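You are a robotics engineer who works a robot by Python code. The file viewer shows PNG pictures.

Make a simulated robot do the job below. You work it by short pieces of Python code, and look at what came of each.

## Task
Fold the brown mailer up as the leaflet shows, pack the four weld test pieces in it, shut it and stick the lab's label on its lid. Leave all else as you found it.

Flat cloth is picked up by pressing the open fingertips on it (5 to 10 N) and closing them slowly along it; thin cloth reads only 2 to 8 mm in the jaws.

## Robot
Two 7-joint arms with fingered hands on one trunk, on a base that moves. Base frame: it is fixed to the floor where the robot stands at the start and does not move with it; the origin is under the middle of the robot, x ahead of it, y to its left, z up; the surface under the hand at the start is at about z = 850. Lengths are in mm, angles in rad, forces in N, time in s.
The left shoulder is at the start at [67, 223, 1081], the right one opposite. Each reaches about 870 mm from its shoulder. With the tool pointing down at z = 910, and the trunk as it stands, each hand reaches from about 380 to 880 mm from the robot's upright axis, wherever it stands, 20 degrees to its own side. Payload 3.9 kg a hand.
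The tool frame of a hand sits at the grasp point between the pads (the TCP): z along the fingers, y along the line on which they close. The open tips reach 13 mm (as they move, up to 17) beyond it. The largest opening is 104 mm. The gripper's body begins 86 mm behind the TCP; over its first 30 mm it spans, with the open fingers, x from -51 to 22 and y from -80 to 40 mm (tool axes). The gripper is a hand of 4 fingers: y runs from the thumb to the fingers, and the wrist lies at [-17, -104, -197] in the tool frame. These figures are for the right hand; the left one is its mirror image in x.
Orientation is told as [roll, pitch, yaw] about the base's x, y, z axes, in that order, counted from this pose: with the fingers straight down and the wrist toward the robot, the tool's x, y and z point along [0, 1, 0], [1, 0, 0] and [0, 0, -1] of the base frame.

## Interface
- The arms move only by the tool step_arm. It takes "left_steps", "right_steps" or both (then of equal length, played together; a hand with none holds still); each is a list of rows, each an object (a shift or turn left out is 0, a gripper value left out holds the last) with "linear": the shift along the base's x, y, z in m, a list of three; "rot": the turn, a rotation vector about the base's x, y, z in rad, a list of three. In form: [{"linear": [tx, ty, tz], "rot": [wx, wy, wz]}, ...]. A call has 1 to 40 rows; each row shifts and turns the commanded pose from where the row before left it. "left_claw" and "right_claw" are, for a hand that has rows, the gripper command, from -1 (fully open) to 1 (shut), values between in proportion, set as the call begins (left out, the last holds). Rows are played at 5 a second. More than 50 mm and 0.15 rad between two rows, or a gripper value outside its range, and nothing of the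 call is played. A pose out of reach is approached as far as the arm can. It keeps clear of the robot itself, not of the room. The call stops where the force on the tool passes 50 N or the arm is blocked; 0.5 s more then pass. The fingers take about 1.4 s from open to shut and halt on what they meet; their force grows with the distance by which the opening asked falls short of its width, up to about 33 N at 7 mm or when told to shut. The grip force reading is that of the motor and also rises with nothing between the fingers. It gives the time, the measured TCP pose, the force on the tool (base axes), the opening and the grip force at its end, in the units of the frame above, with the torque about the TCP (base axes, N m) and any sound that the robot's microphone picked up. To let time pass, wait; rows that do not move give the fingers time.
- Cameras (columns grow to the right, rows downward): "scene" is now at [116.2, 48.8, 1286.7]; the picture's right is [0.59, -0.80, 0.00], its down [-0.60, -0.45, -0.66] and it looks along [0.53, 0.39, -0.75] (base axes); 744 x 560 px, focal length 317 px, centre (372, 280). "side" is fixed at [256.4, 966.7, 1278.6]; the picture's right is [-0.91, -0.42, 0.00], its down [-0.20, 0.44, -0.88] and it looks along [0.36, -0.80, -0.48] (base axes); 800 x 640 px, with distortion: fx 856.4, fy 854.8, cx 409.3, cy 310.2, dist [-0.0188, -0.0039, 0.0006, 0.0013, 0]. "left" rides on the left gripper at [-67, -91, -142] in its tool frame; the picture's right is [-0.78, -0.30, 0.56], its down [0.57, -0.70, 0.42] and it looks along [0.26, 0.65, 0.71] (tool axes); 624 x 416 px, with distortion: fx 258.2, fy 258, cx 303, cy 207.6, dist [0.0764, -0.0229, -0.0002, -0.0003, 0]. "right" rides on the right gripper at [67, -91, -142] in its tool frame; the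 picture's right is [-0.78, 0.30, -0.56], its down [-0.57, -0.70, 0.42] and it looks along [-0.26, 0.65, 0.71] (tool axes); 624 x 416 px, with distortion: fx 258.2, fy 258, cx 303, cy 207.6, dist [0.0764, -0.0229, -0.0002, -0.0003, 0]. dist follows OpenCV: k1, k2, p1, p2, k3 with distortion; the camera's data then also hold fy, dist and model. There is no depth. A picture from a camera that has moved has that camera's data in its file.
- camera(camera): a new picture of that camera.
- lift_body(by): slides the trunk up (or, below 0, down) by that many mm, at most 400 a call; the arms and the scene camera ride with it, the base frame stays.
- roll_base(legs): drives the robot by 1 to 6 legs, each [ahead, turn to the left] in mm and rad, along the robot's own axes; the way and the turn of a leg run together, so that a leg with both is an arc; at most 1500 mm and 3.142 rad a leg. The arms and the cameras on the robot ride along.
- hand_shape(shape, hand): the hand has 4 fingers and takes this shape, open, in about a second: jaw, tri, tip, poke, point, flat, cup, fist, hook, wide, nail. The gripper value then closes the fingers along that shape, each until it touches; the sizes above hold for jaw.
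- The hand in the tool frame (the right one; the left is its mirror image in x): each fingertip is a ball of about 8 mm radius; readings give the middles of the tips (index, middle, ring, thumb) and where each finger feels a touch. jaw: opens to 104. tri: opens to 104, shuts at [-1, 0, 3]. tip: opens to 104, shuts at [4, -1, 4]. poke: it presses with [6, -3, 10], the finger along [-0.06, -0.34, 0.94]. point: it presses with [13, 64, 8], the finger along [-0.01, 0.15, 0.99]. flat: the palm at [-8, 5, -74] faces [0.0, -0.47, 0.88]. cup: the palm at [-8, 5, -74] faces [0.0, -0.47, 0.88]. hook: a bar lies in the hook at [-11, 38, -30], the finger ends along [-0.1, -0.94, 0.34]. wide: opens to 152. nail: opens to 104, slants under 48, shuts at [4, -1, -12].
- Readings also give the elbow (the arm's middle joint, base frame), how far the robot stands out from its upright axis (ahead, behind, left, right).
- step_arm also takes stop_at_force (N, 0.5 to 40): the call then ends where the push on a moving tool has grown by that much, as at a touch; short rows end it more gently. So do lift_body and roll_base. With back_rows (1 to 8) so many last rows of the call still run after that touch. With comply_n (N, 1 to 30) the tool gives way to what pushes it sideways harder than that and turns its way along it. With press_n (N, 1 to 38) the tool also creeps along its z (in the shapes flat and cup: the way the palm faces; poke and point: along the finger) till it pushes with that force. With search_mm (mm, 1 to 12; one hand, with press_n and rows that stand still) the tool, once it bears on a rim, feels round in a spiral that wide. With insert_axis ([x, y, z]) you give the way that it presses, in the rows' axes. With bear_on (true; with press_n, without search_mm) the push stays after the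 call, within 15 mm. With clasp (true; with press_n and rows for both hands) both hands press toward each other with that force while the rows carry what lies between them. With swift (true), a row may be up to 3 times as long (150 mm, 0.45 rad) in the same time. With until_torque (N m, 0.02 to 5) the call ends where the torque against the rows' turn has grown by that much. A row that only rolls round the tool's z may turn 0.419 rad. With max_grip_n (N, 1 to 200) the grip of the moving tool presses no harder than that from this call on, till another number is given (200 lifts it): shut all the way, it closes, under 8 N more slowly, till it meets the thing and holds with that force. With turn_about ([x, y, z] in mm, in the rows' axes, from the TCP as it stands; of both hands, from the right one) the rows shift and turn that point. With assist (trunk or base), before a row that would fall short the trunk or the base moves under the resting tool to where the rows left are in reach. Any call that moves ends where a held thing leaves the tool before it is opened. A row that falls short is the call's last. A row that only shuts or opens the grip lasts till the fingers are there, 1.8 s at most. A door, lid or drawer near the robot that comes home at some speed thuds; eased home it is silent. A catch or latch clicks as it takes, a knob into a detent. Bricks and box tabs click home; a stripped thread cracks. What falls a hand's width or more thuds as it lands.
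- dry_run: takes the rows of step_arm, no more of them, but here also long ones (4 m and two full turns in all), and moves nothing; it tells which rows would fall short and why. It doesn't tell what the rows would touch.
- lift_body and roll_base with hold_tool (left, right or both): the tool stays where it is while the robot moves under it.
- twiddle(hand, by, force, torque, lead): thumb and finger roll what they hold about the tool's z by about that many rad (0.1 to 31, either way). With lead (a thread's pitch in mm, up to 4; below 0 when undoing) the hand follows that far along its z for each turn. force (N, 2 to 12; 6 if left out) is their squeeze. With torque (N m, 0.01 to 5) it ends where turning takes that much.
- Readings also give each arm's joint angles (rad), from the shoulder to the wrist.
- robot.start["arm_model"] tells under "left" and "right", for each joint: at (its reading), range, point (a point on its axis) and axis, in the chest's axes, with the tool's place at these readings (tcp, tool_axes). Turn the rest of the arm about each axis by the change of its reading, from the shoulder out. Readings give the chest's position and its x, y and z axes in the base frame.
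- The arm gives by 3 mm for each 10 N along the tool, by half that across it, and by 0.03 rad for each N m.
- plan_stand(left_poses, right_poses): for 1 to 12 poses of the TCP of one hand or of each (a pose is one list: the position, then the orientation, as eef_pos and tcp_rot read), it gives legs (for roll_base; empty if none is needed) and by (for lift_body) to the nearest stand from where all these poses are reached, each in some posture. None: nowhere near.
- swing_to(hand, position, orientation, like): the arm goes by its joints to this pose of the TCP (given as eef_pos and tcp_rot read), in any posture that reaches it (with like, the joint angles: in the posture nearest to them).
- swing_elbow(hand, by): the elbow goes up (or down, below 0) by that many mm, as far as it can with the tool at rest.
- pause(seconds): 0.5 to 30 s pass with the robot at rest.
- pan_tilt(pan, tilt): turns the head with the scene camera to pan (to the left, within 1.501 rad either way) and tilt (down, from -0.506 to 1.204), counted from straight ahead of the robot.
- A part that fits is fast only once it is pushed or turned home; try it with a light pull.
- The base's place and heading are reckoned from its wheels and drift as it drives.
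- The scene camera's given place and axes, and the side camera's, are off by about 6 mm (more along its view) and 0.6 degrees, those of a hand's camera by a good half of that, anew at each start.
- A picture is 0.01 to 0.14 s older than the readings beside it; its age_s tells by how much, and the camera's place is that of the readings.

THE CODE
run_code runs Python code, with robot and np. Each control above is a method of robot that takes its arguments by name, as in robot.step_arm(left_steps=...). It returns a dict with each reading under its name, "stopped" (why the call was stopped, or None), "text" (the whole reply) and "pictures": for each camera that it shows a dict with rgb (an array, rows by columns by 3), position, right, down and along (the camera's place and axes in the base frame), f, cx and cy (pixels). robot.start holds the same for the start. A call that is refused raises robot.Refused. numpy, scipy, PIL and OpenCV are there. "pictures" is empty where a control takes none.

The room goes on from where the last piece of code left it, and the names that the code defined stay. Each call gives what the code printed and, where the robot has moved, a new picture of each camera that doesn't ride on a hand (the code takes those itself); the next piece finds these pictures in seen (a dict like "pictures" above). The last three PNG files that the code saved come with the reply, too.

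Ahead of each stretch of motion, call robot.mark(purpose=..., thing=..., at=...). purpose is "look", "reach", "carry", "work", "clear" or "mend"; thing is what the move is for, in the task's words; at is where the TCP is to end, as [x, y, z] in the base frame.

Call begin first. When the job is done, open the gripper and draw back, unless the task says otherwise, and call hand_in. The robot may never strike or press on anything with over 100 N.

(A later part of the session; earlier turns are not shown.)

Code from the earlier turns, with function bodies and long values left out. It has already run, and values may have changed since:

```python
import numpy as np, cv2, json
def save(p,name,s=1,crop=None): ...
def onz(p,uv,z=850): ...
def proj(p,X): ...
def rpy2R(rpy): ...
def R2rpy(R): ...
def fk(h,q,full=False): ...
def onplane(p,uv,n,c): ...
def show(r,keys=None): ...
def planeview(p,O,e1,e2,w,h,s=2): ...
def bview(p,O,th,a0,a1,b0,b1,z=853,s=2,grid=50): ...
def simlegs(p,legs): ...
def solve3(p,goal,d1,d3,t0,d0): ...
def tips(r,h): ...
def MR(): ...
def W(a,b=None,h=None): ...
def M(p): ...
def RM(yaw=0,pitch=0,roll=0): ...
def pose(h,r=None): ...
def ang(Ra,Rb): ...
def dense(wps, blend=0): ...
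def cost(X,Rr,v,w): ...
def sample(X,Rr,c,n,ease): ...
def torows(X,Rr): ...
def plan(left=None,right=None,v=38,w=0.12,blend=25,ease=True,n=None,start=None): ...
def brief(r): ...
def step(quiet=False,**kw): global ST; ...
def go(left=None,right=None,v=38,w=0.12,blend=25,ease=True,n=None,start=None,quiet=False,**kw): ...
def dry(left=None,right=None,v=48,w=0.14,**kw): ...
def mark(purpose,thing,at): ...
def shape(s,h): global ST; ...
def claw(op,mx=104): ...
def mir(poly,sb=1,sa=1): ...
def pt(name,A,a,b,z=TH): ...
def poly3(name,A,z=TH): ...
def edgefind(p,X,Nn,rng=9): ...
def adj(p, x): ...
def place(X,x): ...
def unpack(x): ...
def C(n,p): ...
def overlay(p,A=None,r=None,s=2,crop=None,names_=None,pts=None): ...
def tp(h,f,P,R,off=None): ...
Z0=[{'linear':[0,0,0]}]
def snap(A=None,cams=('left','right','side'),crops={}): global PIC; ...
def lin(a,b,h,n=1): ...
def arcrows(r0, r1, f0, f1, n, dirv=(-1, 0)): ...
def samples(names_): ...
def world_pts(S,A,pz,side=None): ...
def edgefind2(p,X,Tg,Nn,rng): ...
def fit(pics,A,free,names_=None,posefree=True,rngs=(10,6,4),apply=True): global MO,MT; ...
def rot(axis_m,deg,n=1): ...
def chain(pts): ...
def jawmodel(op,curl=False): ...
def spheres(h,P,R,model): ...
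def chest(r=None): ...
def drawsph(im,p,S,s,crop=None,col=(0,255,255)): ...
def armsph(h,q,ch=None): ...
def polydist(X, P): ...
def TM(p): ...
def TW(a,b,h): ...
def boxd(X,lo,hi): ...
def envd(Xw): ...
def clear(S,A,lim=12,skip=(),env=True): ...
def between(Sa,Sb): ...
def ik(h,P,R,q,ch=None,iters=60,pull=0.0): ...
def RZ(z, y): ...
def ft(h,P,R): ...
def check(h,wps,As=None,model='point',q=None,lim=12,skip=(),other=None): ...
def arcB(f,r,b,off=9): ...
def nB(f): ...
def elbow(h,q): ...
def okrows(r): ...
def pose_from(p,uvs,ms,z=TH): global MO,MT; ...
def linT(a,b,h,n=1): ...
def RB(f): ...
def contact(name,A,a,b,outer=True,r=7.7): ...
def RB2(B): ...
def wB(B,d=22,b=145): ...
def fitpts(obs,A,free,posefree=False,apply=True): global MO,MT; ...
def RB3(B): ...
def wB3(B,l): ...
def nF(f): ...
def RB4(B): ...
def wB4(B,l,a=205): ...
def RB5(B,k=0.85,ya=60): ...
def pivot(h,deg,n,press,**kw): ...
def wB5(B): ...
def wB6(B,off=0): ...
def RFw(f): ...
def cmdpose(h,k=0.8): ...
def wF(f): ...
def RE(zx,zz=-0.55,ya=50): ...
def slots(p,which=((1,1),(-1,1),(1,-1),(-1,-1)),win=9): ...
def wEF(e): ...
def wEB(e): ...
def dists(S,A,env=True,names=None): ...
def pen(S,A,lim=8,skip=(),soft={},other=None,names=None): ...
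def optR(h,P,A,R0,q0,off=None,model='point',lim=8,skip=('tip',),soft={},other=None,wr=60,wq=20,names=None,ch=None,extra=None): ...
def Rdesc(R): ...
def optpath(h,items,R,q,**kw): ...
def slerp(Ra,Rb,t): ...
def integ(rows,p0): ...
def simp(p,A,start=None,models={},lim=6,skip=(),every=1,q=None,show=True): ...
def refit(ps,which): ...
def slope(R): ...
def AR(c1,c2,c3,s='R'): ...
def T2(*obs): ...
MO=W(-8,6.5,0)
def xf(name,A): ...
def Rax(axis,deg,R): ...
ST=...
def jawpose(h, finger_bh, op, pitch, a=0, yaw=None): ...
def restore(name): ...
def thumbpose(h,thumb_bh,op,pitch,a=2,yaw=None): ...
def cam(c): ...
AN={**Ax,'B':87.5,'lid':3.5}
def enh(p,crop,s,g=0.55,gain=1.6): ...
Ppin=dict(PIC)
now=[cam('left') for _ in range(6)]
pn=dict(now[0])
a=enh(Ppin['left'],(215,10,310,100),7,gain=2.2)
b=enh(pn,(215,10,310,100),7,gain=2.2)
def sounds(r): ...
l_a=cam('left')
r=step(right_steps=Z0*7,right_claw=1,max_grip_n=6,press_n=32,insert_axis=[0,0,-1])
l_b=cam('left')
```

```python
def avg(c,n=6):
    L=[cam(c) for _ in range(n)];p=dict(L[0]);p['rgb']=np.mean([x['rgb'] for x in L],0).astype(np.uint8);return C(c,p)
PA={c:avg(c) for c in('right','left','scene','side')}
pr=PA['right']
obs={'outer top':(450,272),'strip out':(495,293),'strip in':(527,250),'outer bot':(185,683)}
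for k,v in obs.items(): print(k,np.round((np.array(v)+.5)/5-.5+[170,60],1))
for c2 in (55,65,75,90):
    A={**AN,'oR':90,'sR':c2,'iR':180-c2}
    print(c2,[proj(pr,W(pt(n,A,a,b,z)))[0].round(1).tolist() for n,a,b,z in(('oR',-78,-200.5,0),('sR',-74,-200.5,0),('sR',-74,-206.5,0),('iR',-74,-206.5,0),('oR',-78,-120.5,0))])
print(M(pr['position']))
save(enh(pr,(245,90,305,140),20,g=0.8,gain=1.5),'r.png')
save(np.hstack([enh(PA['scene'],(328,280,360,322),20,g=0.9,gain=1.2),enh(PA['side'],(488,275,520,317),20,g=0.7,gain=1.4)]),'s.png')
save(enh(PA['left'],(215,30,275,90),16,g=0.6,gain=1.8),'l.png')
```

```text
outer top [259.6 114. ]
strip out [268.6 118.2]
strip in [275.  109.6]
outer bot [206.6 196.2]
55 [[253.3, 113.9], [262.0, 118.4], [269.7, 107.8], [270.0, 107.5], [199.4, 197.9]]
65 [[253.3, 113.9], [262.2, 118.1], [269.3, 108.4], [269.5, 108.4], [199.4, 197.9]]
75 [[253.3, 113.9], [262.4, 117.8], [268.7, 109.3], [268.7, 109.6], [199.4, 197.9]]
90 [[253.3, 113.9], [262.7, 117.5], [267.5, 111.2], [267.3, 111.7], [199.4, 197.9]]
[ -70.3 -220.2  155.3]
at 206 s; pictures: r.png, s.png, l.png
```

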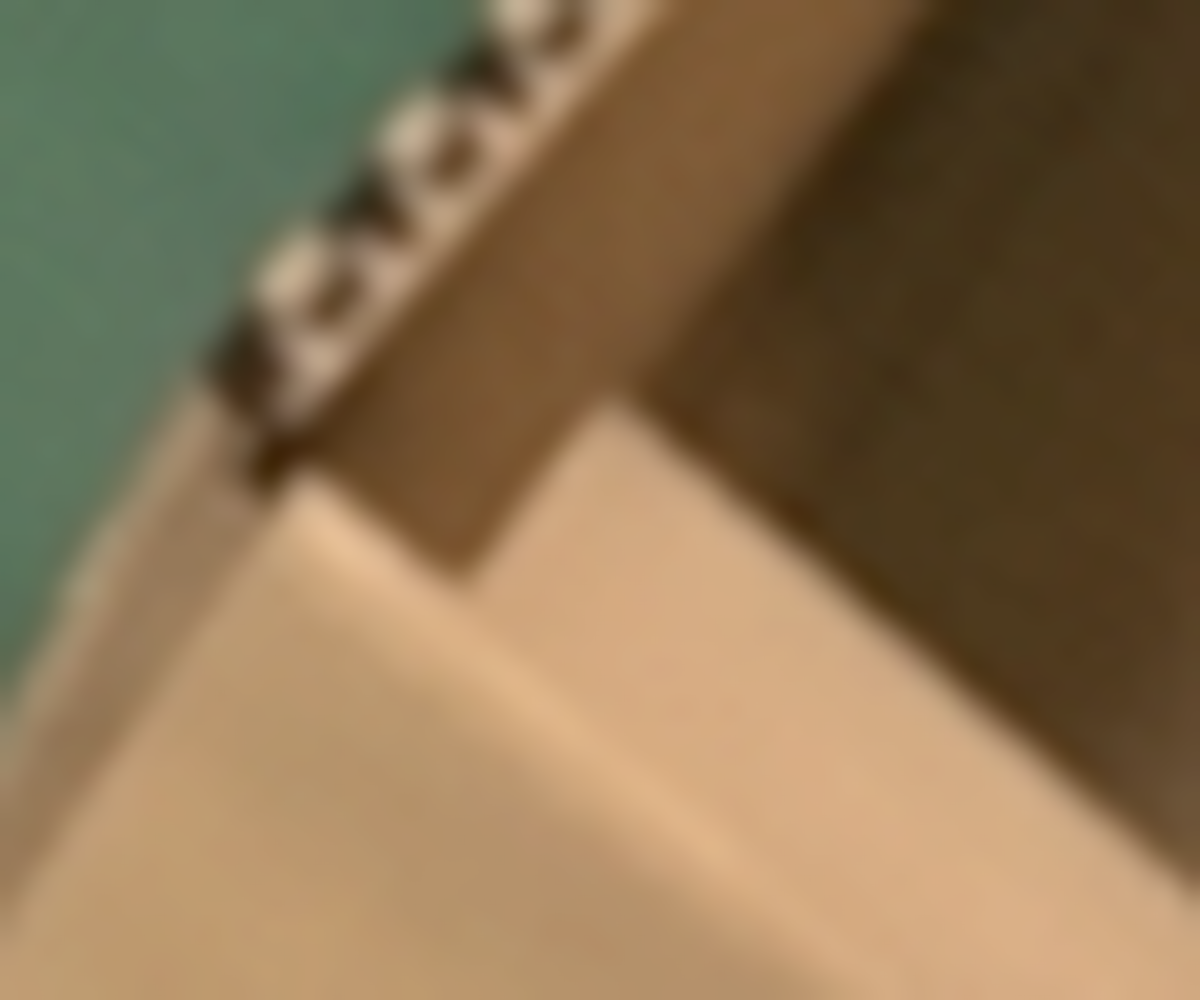

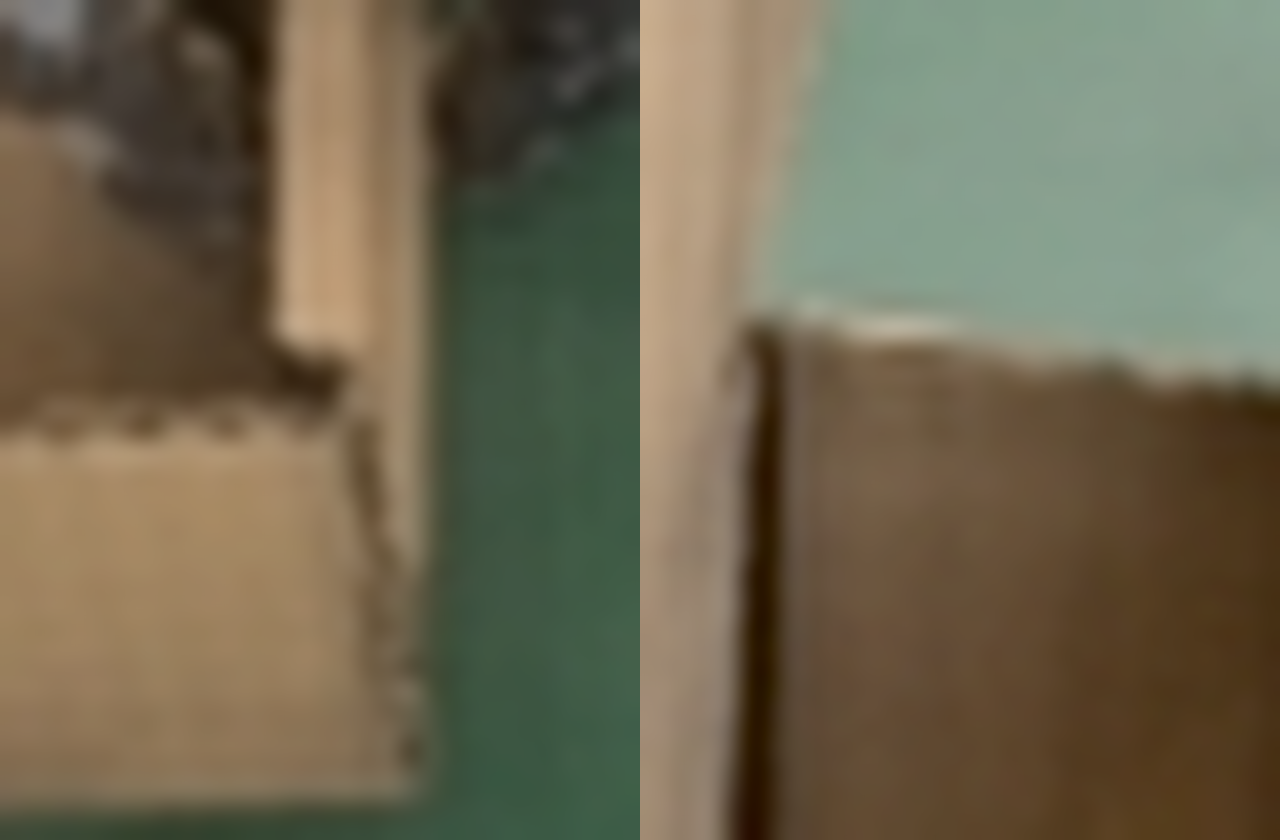

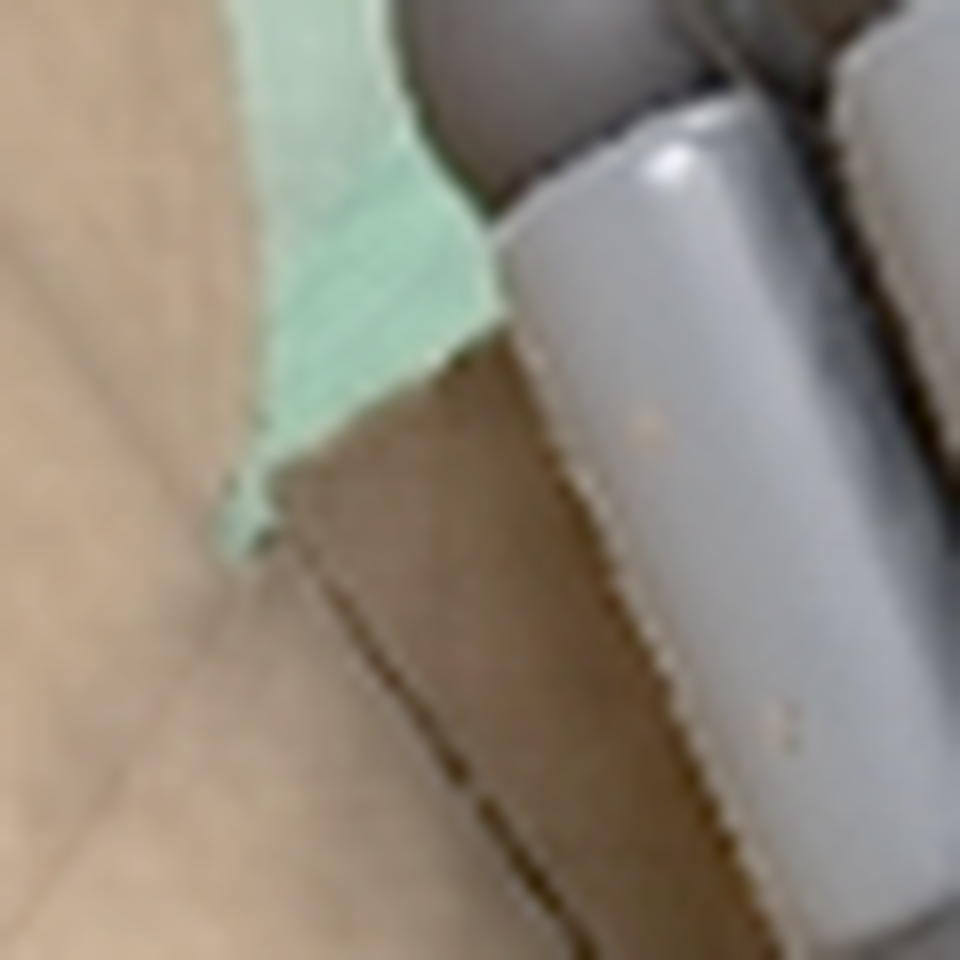

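```python
Ah={**AN,'oR':90,'sR':62,'iR':118,'eBR':90,'eFR':90}
# refine the mailer's place from the wall corners seen by the right camera and the slots seen by the left one
ob=[(pr,'oR',-78,-200.5,np.array([260.0,114.2])),(pr,'oR',-78,-120.5,np.array([206.6,196.2]))]
for k,(n,a,b,uv) in enumerate([x[1:] for x in ob]): print(n,M(onz(pr,[uv],MO[2]+(81 if k==0 else 0))[0]))
pl=PA['left'];print('slot ends',M(onz(pl,[(270+724/7.5-.5,55+(968-675)/7.5-.5),(270+988/7.5-.5,55+(858-675)/7.5-.5)],MO[2]+2)).round(1).tolist())
X,e=T2((pr,(275.0,109.0)),(PA['scene'],(328+277/20-.5,280+332/20-.5)));print('strip inner corner',M(X),e)
brief(ST)
```

```text
oR [ -75.8 -118.5   81. ]
oR [ -75.2 -116.7    0. ]
slot ends [[-21.6, -116.6, 2.0], [-53.1, -115.4, 2.0]]
strip inner corner [ -72.1 -112.6   84. ] [0.2, 0.2]
stopped: None | t 206.4 | chest z 1235.7
left M [20.9 48.4 -3.9] ypr [-64.   -8.9  -7.3] F [ 2.5  3.3 17.2] T [-1.02, -0.5, 0.26] op 0.1 g 0.1 point
    tips [[36.5, -12.1, 7.8], [30.5, 70.1, 48.6], [46.5, 82.2, 50.0], [19.0, 19.6, 28.4]] q [0.26, 0.94, -0.4, 1.73, 1.59, -1.03, -0.77]
right M [   1.8 -123.4   12.7] ypr [89.1 -1.3 -0.4] F [-2.9 -4.3 32.4] T [0.48, 0.38, 0.01] op 17.5 g 6.2 jaw
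    tips [[-6.7, -103.8, 12.0], [12.6, -102.0, 12.4], [33.1, -102.8, 11.7], [1.6, -126.5, 10.6]] q [1.07, 0.65, -1.3, 1.64, 1.56, -0.8, -0.57]
  * left_mean force [1.55, 3.95, 17.16]
  * left_still pressing with 18
  * left_touch [[-11.6, 64.6, 5.2], None, None, None]
  * right_mean force [-0.86, -6.33, 22.97]
  * right_touch [[12.9, 18.0, 9.7], [-10.7, 17.6, 10.0], None, [-0.3, 1.7, 2.3]]
  * right joints allow a turn about the tool's z of [2.618, -1.571]
at 206 s; pictures: none, as the robot has not moved
```

```python
MO=W(2.5,2.5,0);AN={**Ah,'B':90,'lid':3,'dL':37}
RL=pose('left')[1];qL=np.array(ST['left_joint angles'])
othR={**spheres('right',*pose('right'),jawmodel(8)),**armsph('right',ST['right_joint angles'])}
for R0 in (RM(-50,-10,0),RM(-35,-12,0),RM(-60,-5,8)):
    T=ft('left',(-50,-115,92),R0);q_,e=ik('left',*T,qL);S={**spheres('left',*T,'point'),**armsph('left',q_)}
    print(q_.round(2),e,between(S,othR),clear(S,AN,10,('tip',)))
RP=RM(-48,-10,0)
st={'left':cmdpose('left')}
wl=[ft('left',(32,-14,45),Rax((0,1,0),-6,RL)),ft('left',(-15,-45,100),slerp(RL,RP,.7)),ft('left',(-50,-100,112),RP),ft('left',(-50,-115,104),RP),ft('left',(-50,-115,96),RP)]
p=plan(left=wl,v=30,w=0.12,blend=12,start=st)
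simp(p,AN,st,models={'right':jawmodel(8)},lim=8)
print(robot.dry_run(**p)['text'][:200])
```

```text
[-0.   1.  -0.5  2.4  0.7 -0.9  0.2] 0.1962383147513629 (19, 'tip', 'palm') [('index', 'sR', 9), ('index', 'iR', 9)]
[-0.3  0.4 -0.5  2.5  0.2 -1.2  0. ] 0.7702307218229439 (19, 'tip', 'palm') [('index', 'sR', 8), ('index', 'iR', 8)]
[ 0.1  1.1 -0.6  2.4  0.8 -1.   0. ] 0.06848847575748601 (20, 'index', 'palm') [('index', 'sR', 9), ('index', 'iR', 9)]
0  l[33, -15, 5] [('wrist', 'dL', -10), ('tip', 'base', -4), ('tip', 'table', -2), ('index', 'base', 4)] 
1  l[33, -15, 28] [('wrist', 'dL', -3), ('palm', 'lid', 7), ('ring', 'B', 8)] 
2  l[26, -18, 53] [] 
3  l[12, -28, 69] [] 
4  l[-3, -37, 86] [] 
5  l[-17, -49, 100] [] (31, 'tip', 'palm')
6  l[-30, -69, 105] [] (16, 'tip', 'palm')
7  l[-44, -90, 110] [] (16, 'tip', 'palm')
8  l[-50, -110, 106] [] (18, 'tip', 'palm')
9  l[-50, -115, 96] [('tip', 'sR', 4), ('tip', 'iR', 4), ('tip', 'oR', 7)] (19, 'tip', 'palm')
{'left': [-0.02, 0.99, -0.5, 2.46, 0.68, -0.93, 0.21], 'right': [1.07, 0.65, -1.3, 1.64, 1.56, -0.8, -0.57]}
every row is in reach
left fingertips at the last pose, as now bent (base frame): [[337.0, 318.0, 946.0], [291.0, 384.0, 992.0], [300.0, 402.0, 997.0], [305.0, 337.0, 967.0]]
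at 206 s; pictures: scene, side
```

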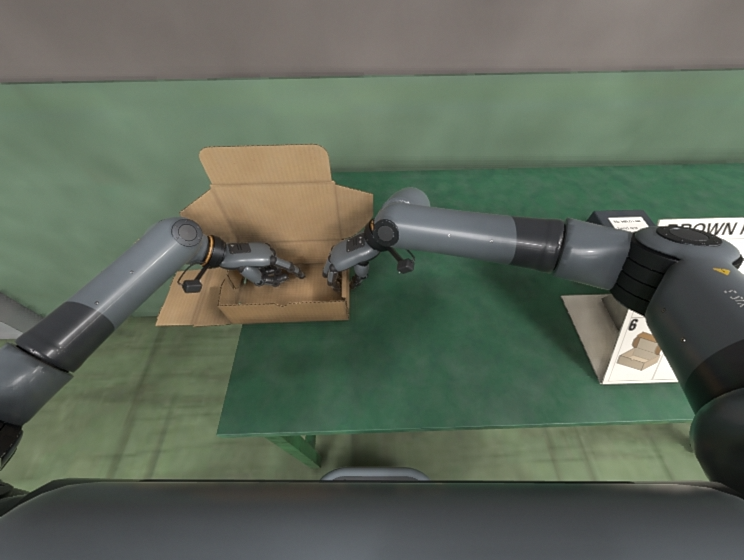

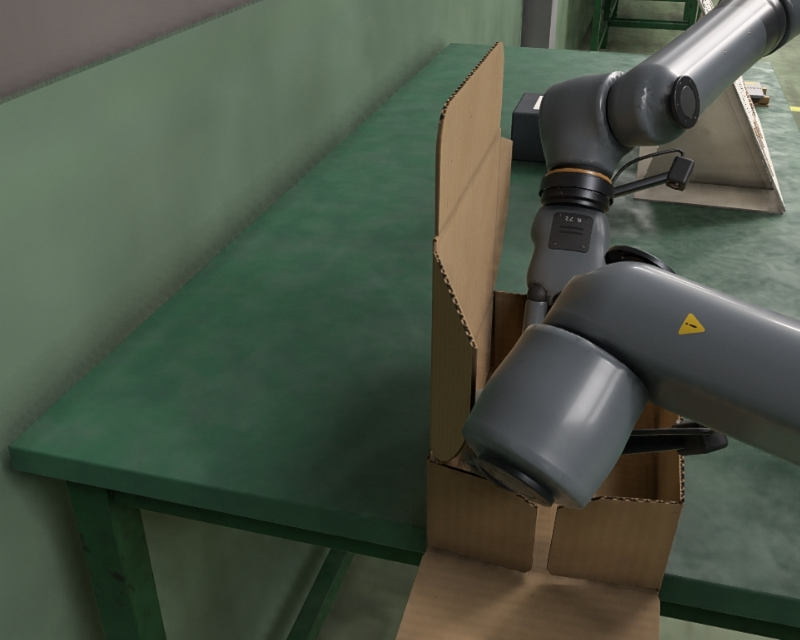

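```python
n=len(p['left_steps'])
mark('mend','top of the right side wall, to seat its tabs',wl[-1][0])
r=step(left_steps=p['left_steps'],right_steps=lin(0,0,3,2)+Z0*(n-2));print(sounds(r))
snap(AN,('right','left'),{'right':(190,20,400,200)})
save(PIC['right'],'r2.png',6,(190,20,400,200))
```

```text
stopped: None | t 209.5 | chest z 1235.1
left M [-82.7 -58.1  88.5] ypr [-48.7  -7.4   0.3] F [0.8 0.5 0.4] T [-0.01, 0.01, 0.02] op 0.1 g 0.0 point
    tips [[-51.5, -112.8, 97.0], [-84.1, -40.3, 143.3], [-72.3, -24.5, 147.3], [-79.0, -89.5, 118.1]] q [0.0, 1.01, -0.49, 2.48, 0.71, -0.98, 0.22]
right M [   0.  -127.5   13.5] ypr [89.3 -0.9 -0.1] F [-2.6 -4.1 22.3] T [0.35, 0.31, 0.04] op 17.9 g 5.3 jaw
    tips [[-8.8, -108.2, 12.2], [10.8, -105.0, 11.9], [30.9, -106.2, 12.7], [-0.2, -130.7, 11.4]] q [1.07, 0.66, -1.3, 1.65, 1.56, -0.81, -0.56]
  * right_touch [[11.8, 17.8, 10.2], [-10.7, 18.9, 10.5], None, [0.1, 2.8, 2.3]]
  * left joints allow a turn about the tool's z of [3.84, -1.92]
  * right joints allow a turn about the tool's z of [1.571, -1.745]
[]
at 210 s; pictures: scene, side, right.png, left.png, r2.png
```

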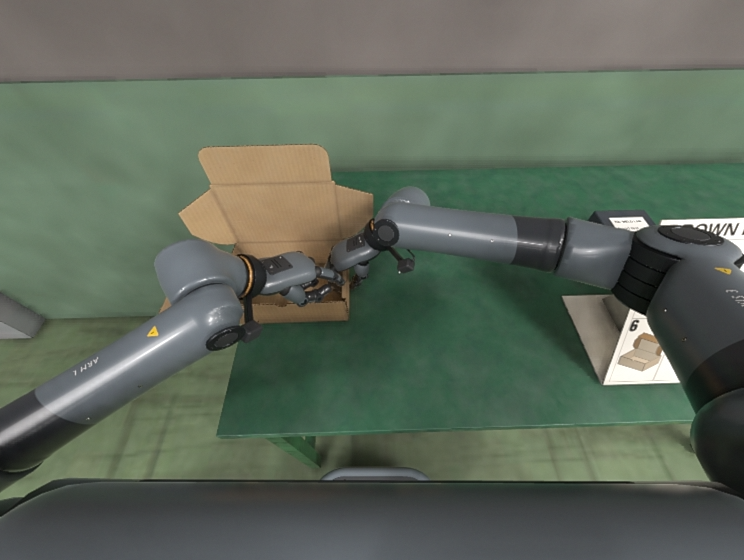

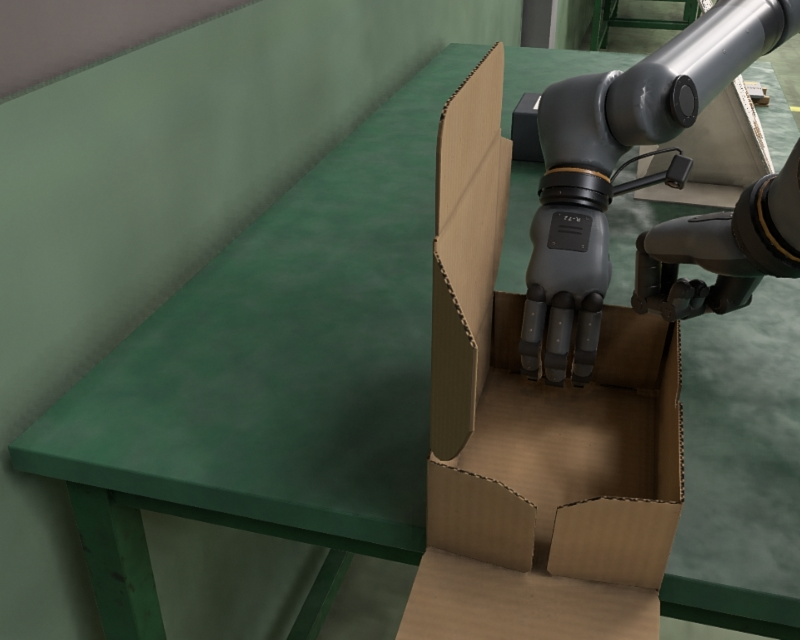

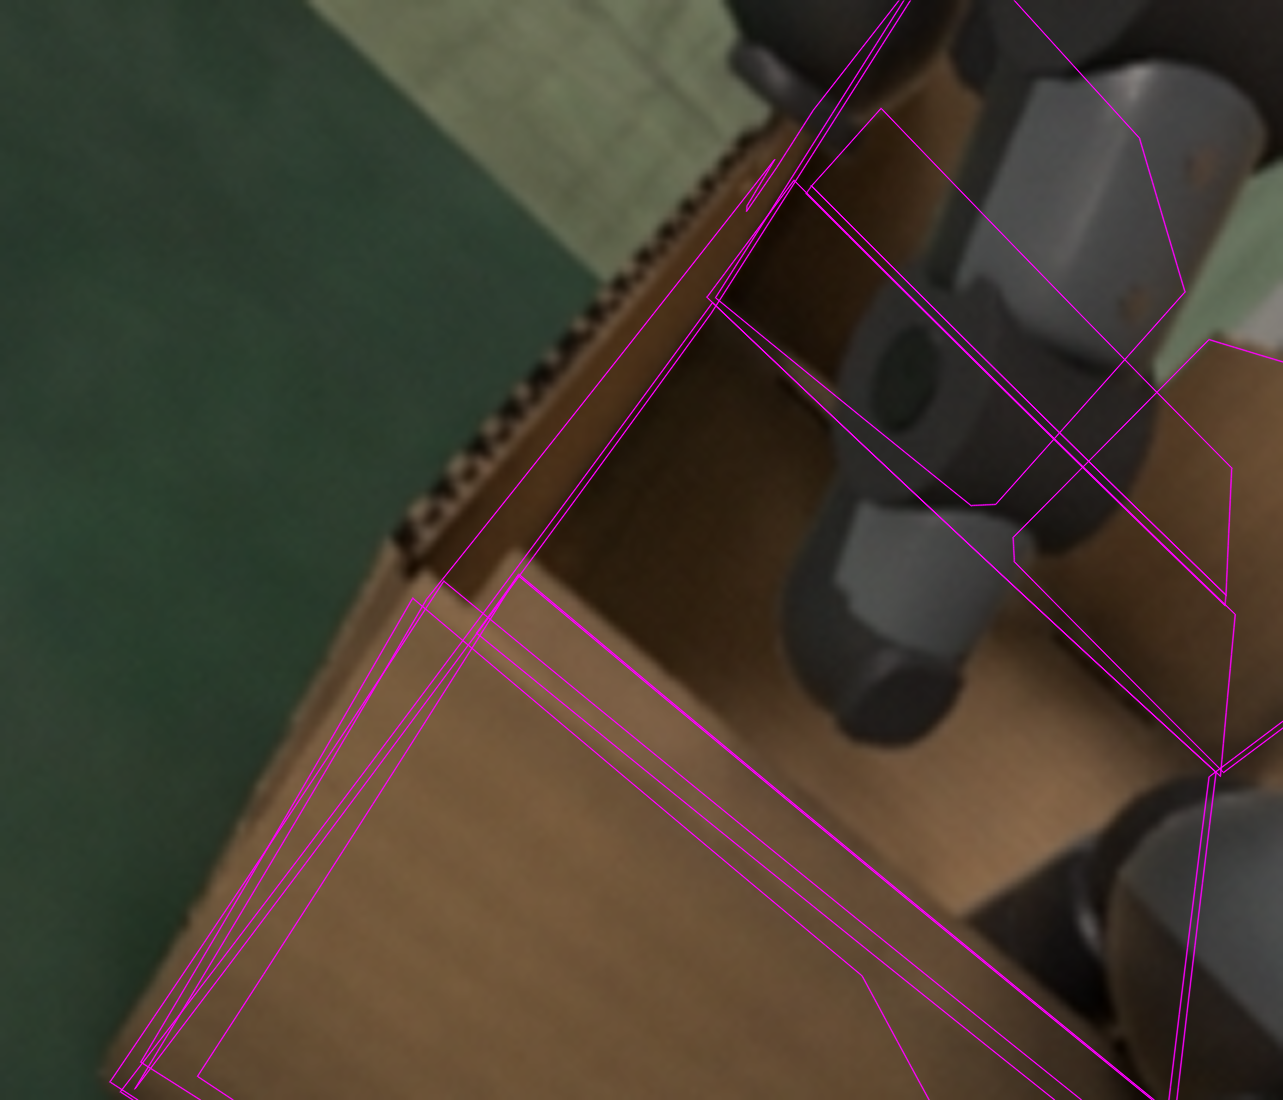

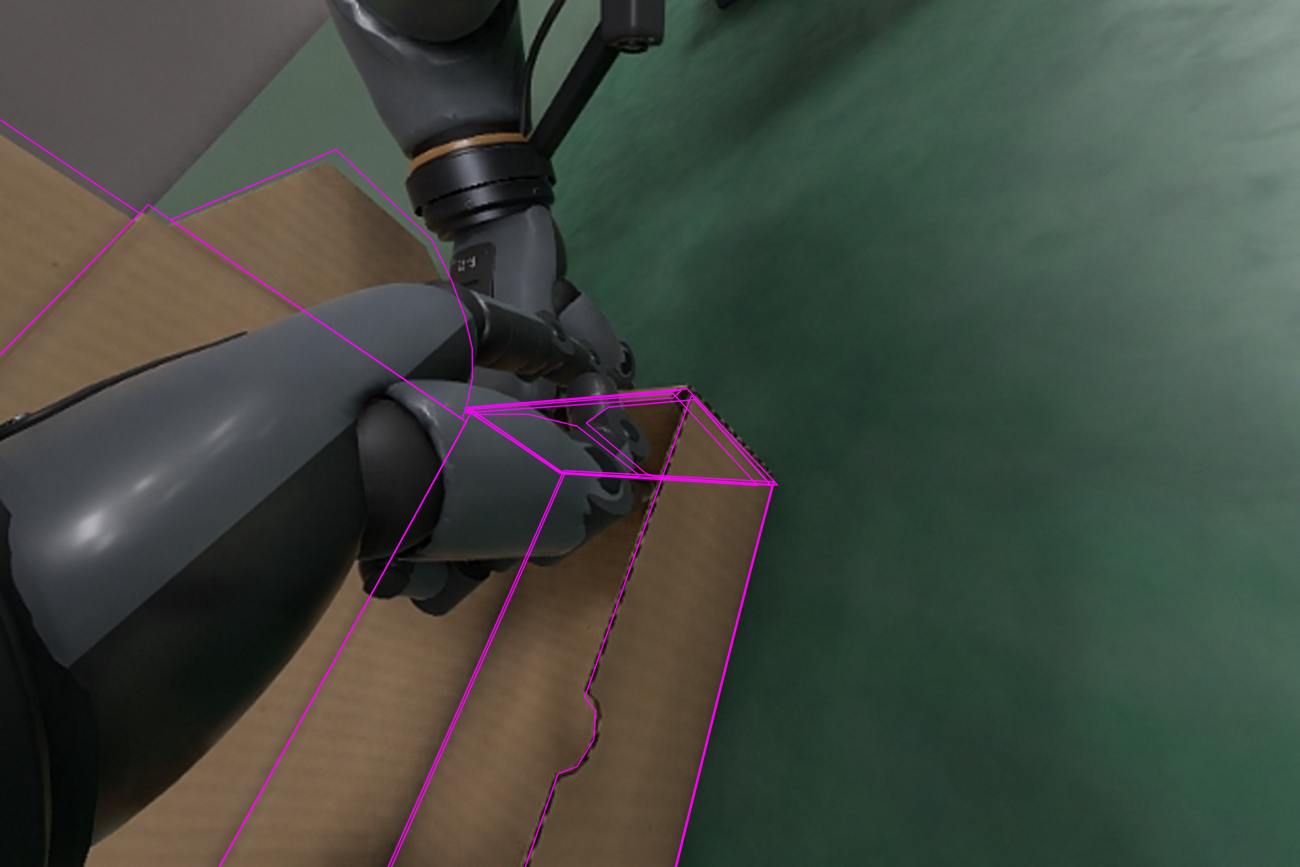

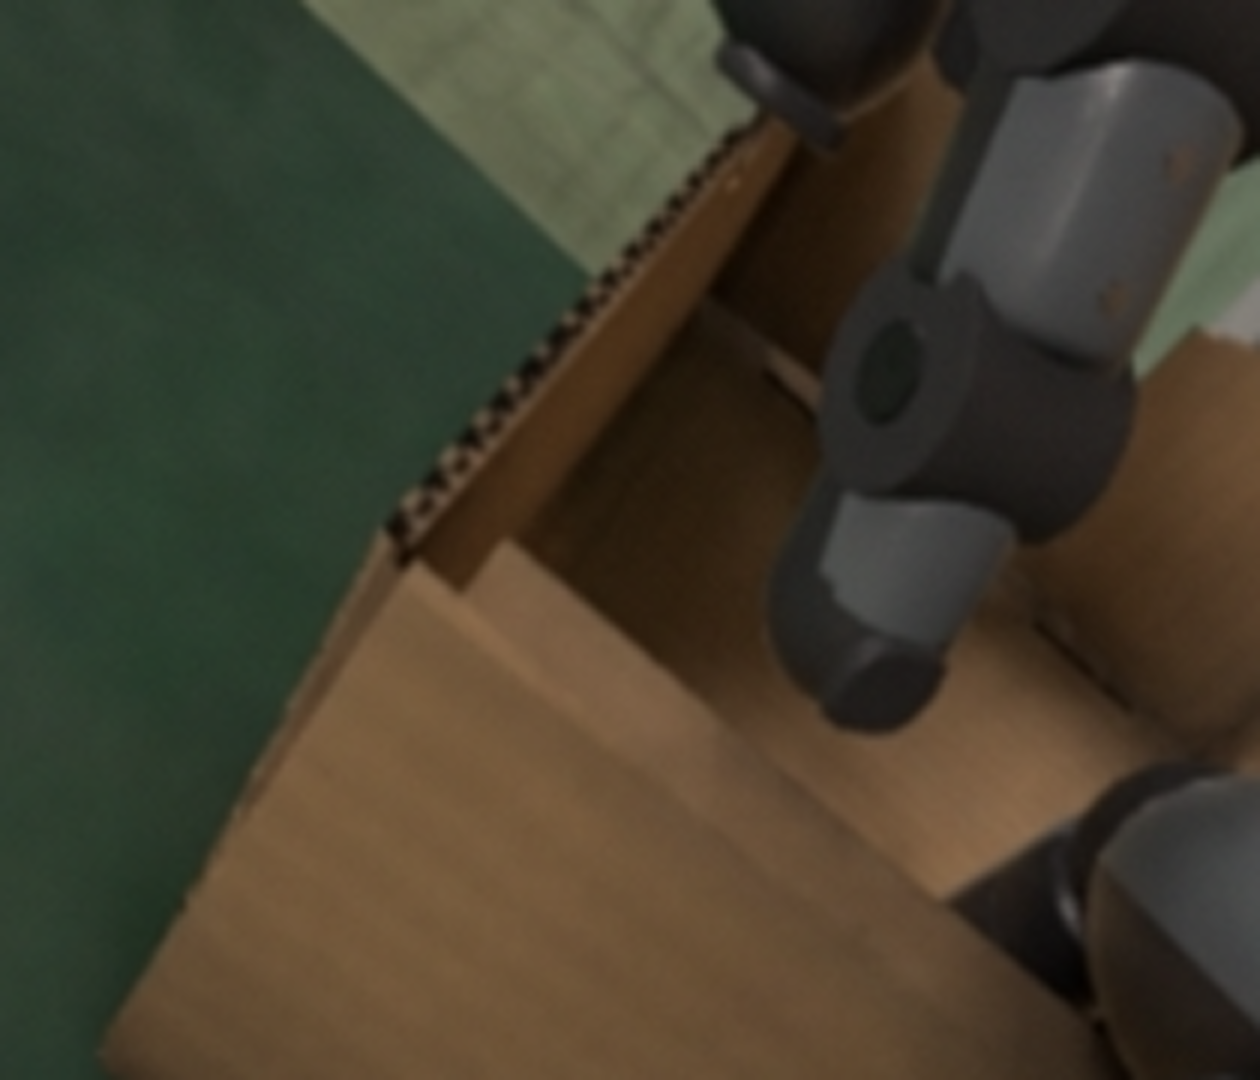

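```python
r=step(left_steps=lin(0,-2.5,-2)+Z0*6,press_n=30,insert_axis=[0,0,-1]);print(sounds(r))
save(cam('right'),'r2.png',6,(190,20,400,200))
save(enh(avg('side',3),(480,270,690,400),6,g=0.7,gain=1.4),'s.png')
```

```text
stopped: None | t 211.4 | chest z 1235.7
left M [-82.9 -68.1  58.2] ypr [-49.1  -9.2   0.2] F [ -0.1 -10.9  11.7] T [-0.3, -0.42, -0.32] op 0.1 g 0.1 point
    tips [[-46.5, -130.4, 73.3], [-85.1, -49.0, 112.5], [-73.3, -33.2, 116.3], [-80.0, -98.8, 88.6]] q [-0.03, 0.96, -0.56, 2.41, 0.63, -0.89, 0.18]
right M [  -0.4 -128.3   14.9] ypr [89.2 -1.1 -0.1] F [-2.1 -2.4 21.1] T [0.39, 0.3, 0.09] op 17.9 g 6.1 jaw
    tips [[-9.0, -108.4, 13.3], [10.6, -106.4, 13.5], [31.4, -107.7, 14.5], [-0.2, -131.8, 13.5]] q [1.07, 0.65, -1.3, 1.65, 1.56, -0.8, -0.56]
  * left_mean force [0.01, -3.49, 9.17]
  * left_touch [[-11.0, 66.2, -11.2], None, None, [-17.8, 20.8, -18.2]]
  * right_mean force [-1.72, -3.47, 21.45]
  * right_touch [[13.2, 18.8, 10.0], [-10.8, 19.7, 11.1], None, [0.0, 3.7, 1.8]]
  * left joints allow a turn about the tool's z of [3.84, -2.094]
[]
at 211 s; pictures: scene, side, r2.png, s.png
```

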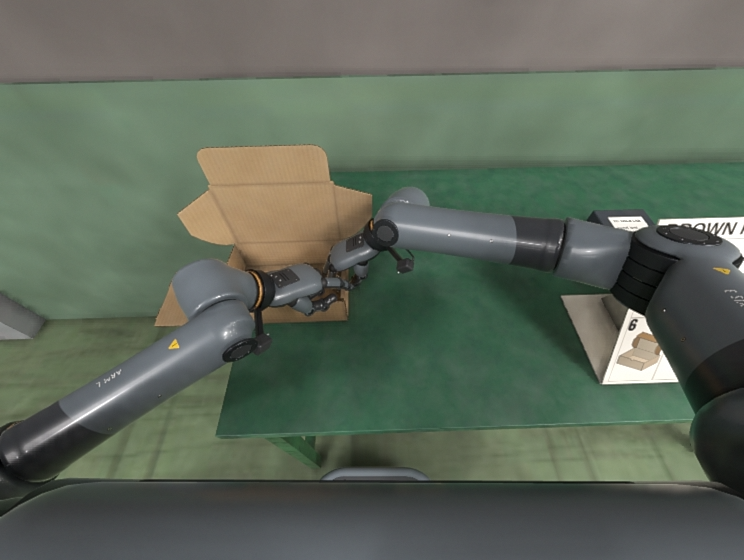

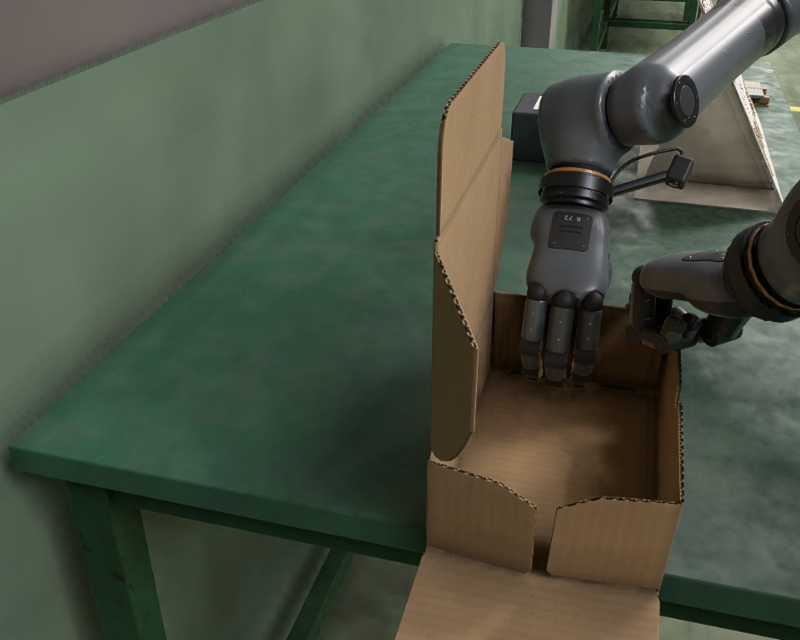

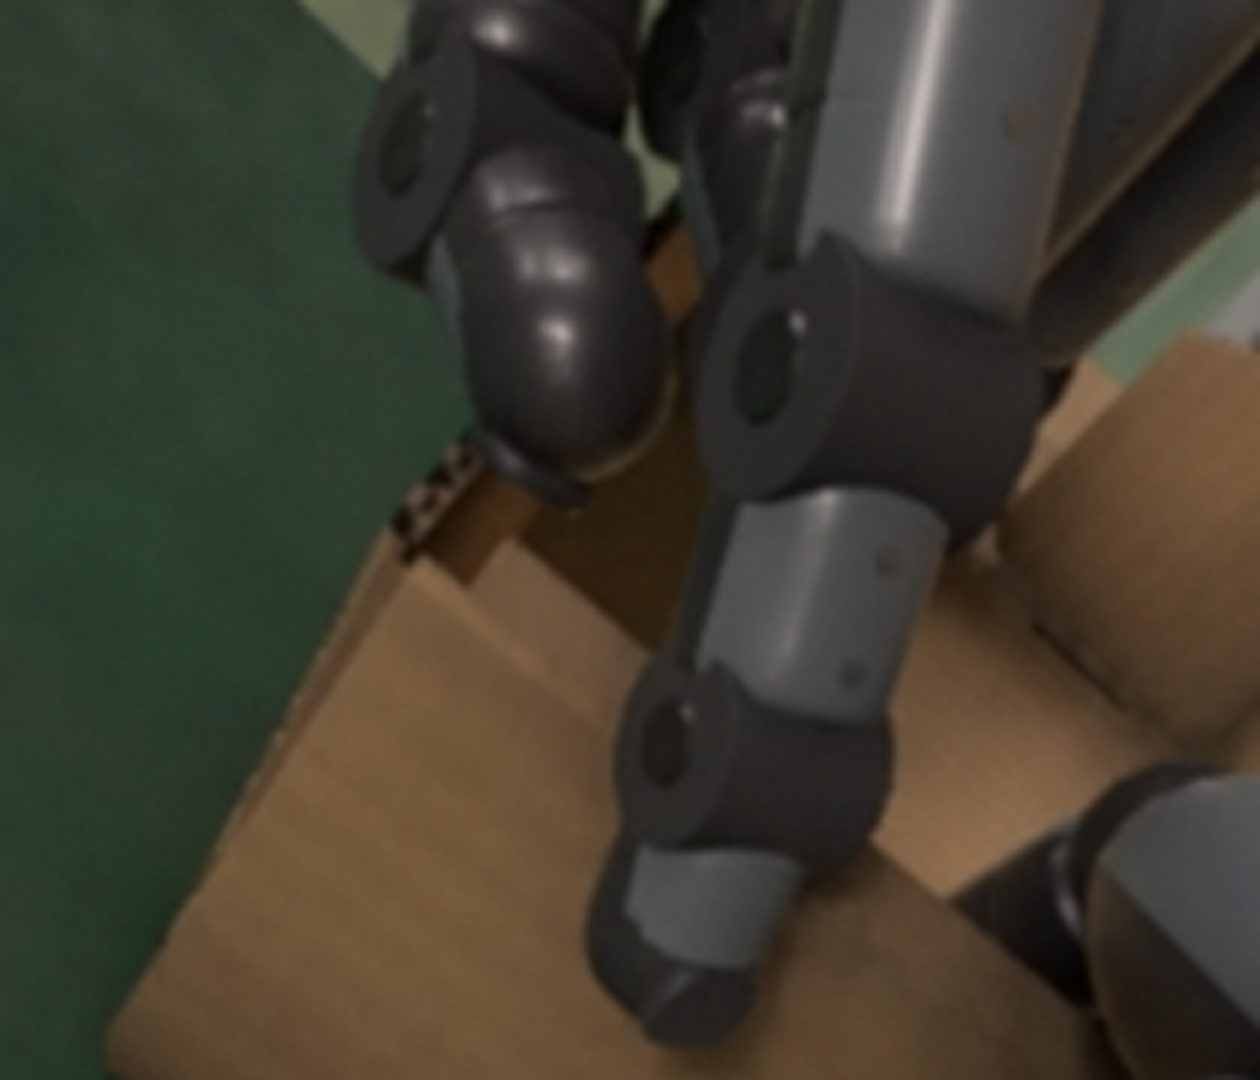

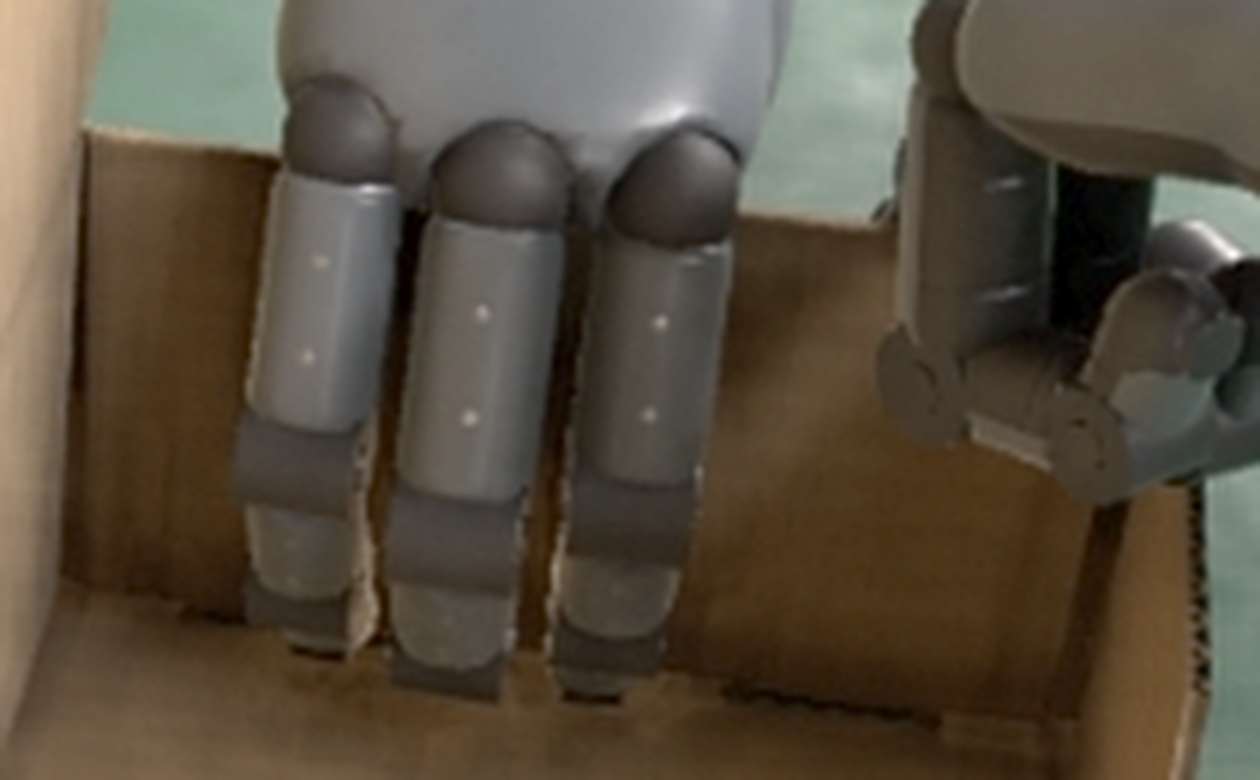

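```python
st={'left':cmdpose('left')};RLc=pose('left')[1]
RP2=RM(-50,14,0)
wl=[ft('left',(-49,-126,104),RLc),ft('left',(-49,-112,108),RP2),ft('left',(-49,-111.5,97),RP2)]
p=plan(left=wl,v=22,w=0.11,blend=6,start=st)
simp(p,AN,st,models={'right':jawmodel(8)},lim=6)
t=robot.dry_run(**p)['text'];print(t[:100])
if t.startswith('every row'):
    r=step(**p)
    snap(None,('right','side'),{'right':(190,20,400,200),'side':(560,230,760,380)})
```

```text
0  l[-51, -121, 67] [('index', 'oR', -9), ('index', 'sR', -9), ('index', 'eFR', -7), ('tip', 'oR', -7)] (26, 'index', 'palm')
1  l[-50, -124, 84] [('tip', 'oR', -4), ('tip', 'sR', -3), ('tip', 'iR', 0), ('tip', 'eFR', 2)] (22, 'index', 'palm')
2  l[-49, -126, 104] [] (19, 'tip', 'palm')
3  l[-48, -123, 105] [] (18, 'tip', 'palm')
4  l[-48, -120, 106] [] (17, 'tip', 'palm')
5  l[-48, -116, 107] [] (17, 'tip', 'palm')
6  l[-49, -112, 106] [] (18, 'tip', 'palm')
7  l[-49, -111, 97] [('tip', 'sR', 5), ('tip', 'iR', 5)] (17, 'index', 'palm')
{'left': [0.43, 0.98, -0.62, 2.37, 0.98, -1.46, 0.32], 'right': [1.07, 0.65, -1.3, 1.65, 1.56, -0.81, -0.56]}
every row is in reach
left fingertips at the last pose, as now bent (base frame): [[345.0, 319.0, 94
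stopped: None | t 214.2 | chest z 1235.7
left M [-79.3 -52.9 114.8] ypr [-49.3  15.5   0.3] F [-0.3 -0.4  0.5] T [-0.02, 0.0, 0.01] op 95.9 g 0.0 point
    tips [[-50.4, -107.7, 97.7], [-65.8, -52.2, 170.8], [-52.7, -37.9, 176.1], [-69.8, -91.6, 131.9]] q [0.45, 0.97, -0.63, 2.37, 0.99, -1.5, 0.34]
right M [   0.8 -123.2   13.7] ypr [89.3 -1.4  0. ] F [-1.7  2.2 23.2] T [0.47, 0.35, 0.07] op 18.0 g 5.4 jaw
    tips [[-7.8, -99.2, 11.5], [12.7, -98.5, 11.7], [32.7, -101.3, 13.2], [-0.6, -123.4, 12.6]] q [1.07, 0.65, -1.3, 1.65, 1.56, -0.8, -0.56]
  * right_touch [[12.8, 22.7, 10.7], [-10.1, 22.2, 10.5], [-31.6, 15.1, 0.7], [0.1, 6.8, 1.0]]
  * left joints allow a turn about the tool's z of [2.967, -1.396]
at 214 s; pictures: scene, side, right.png, side.png
```

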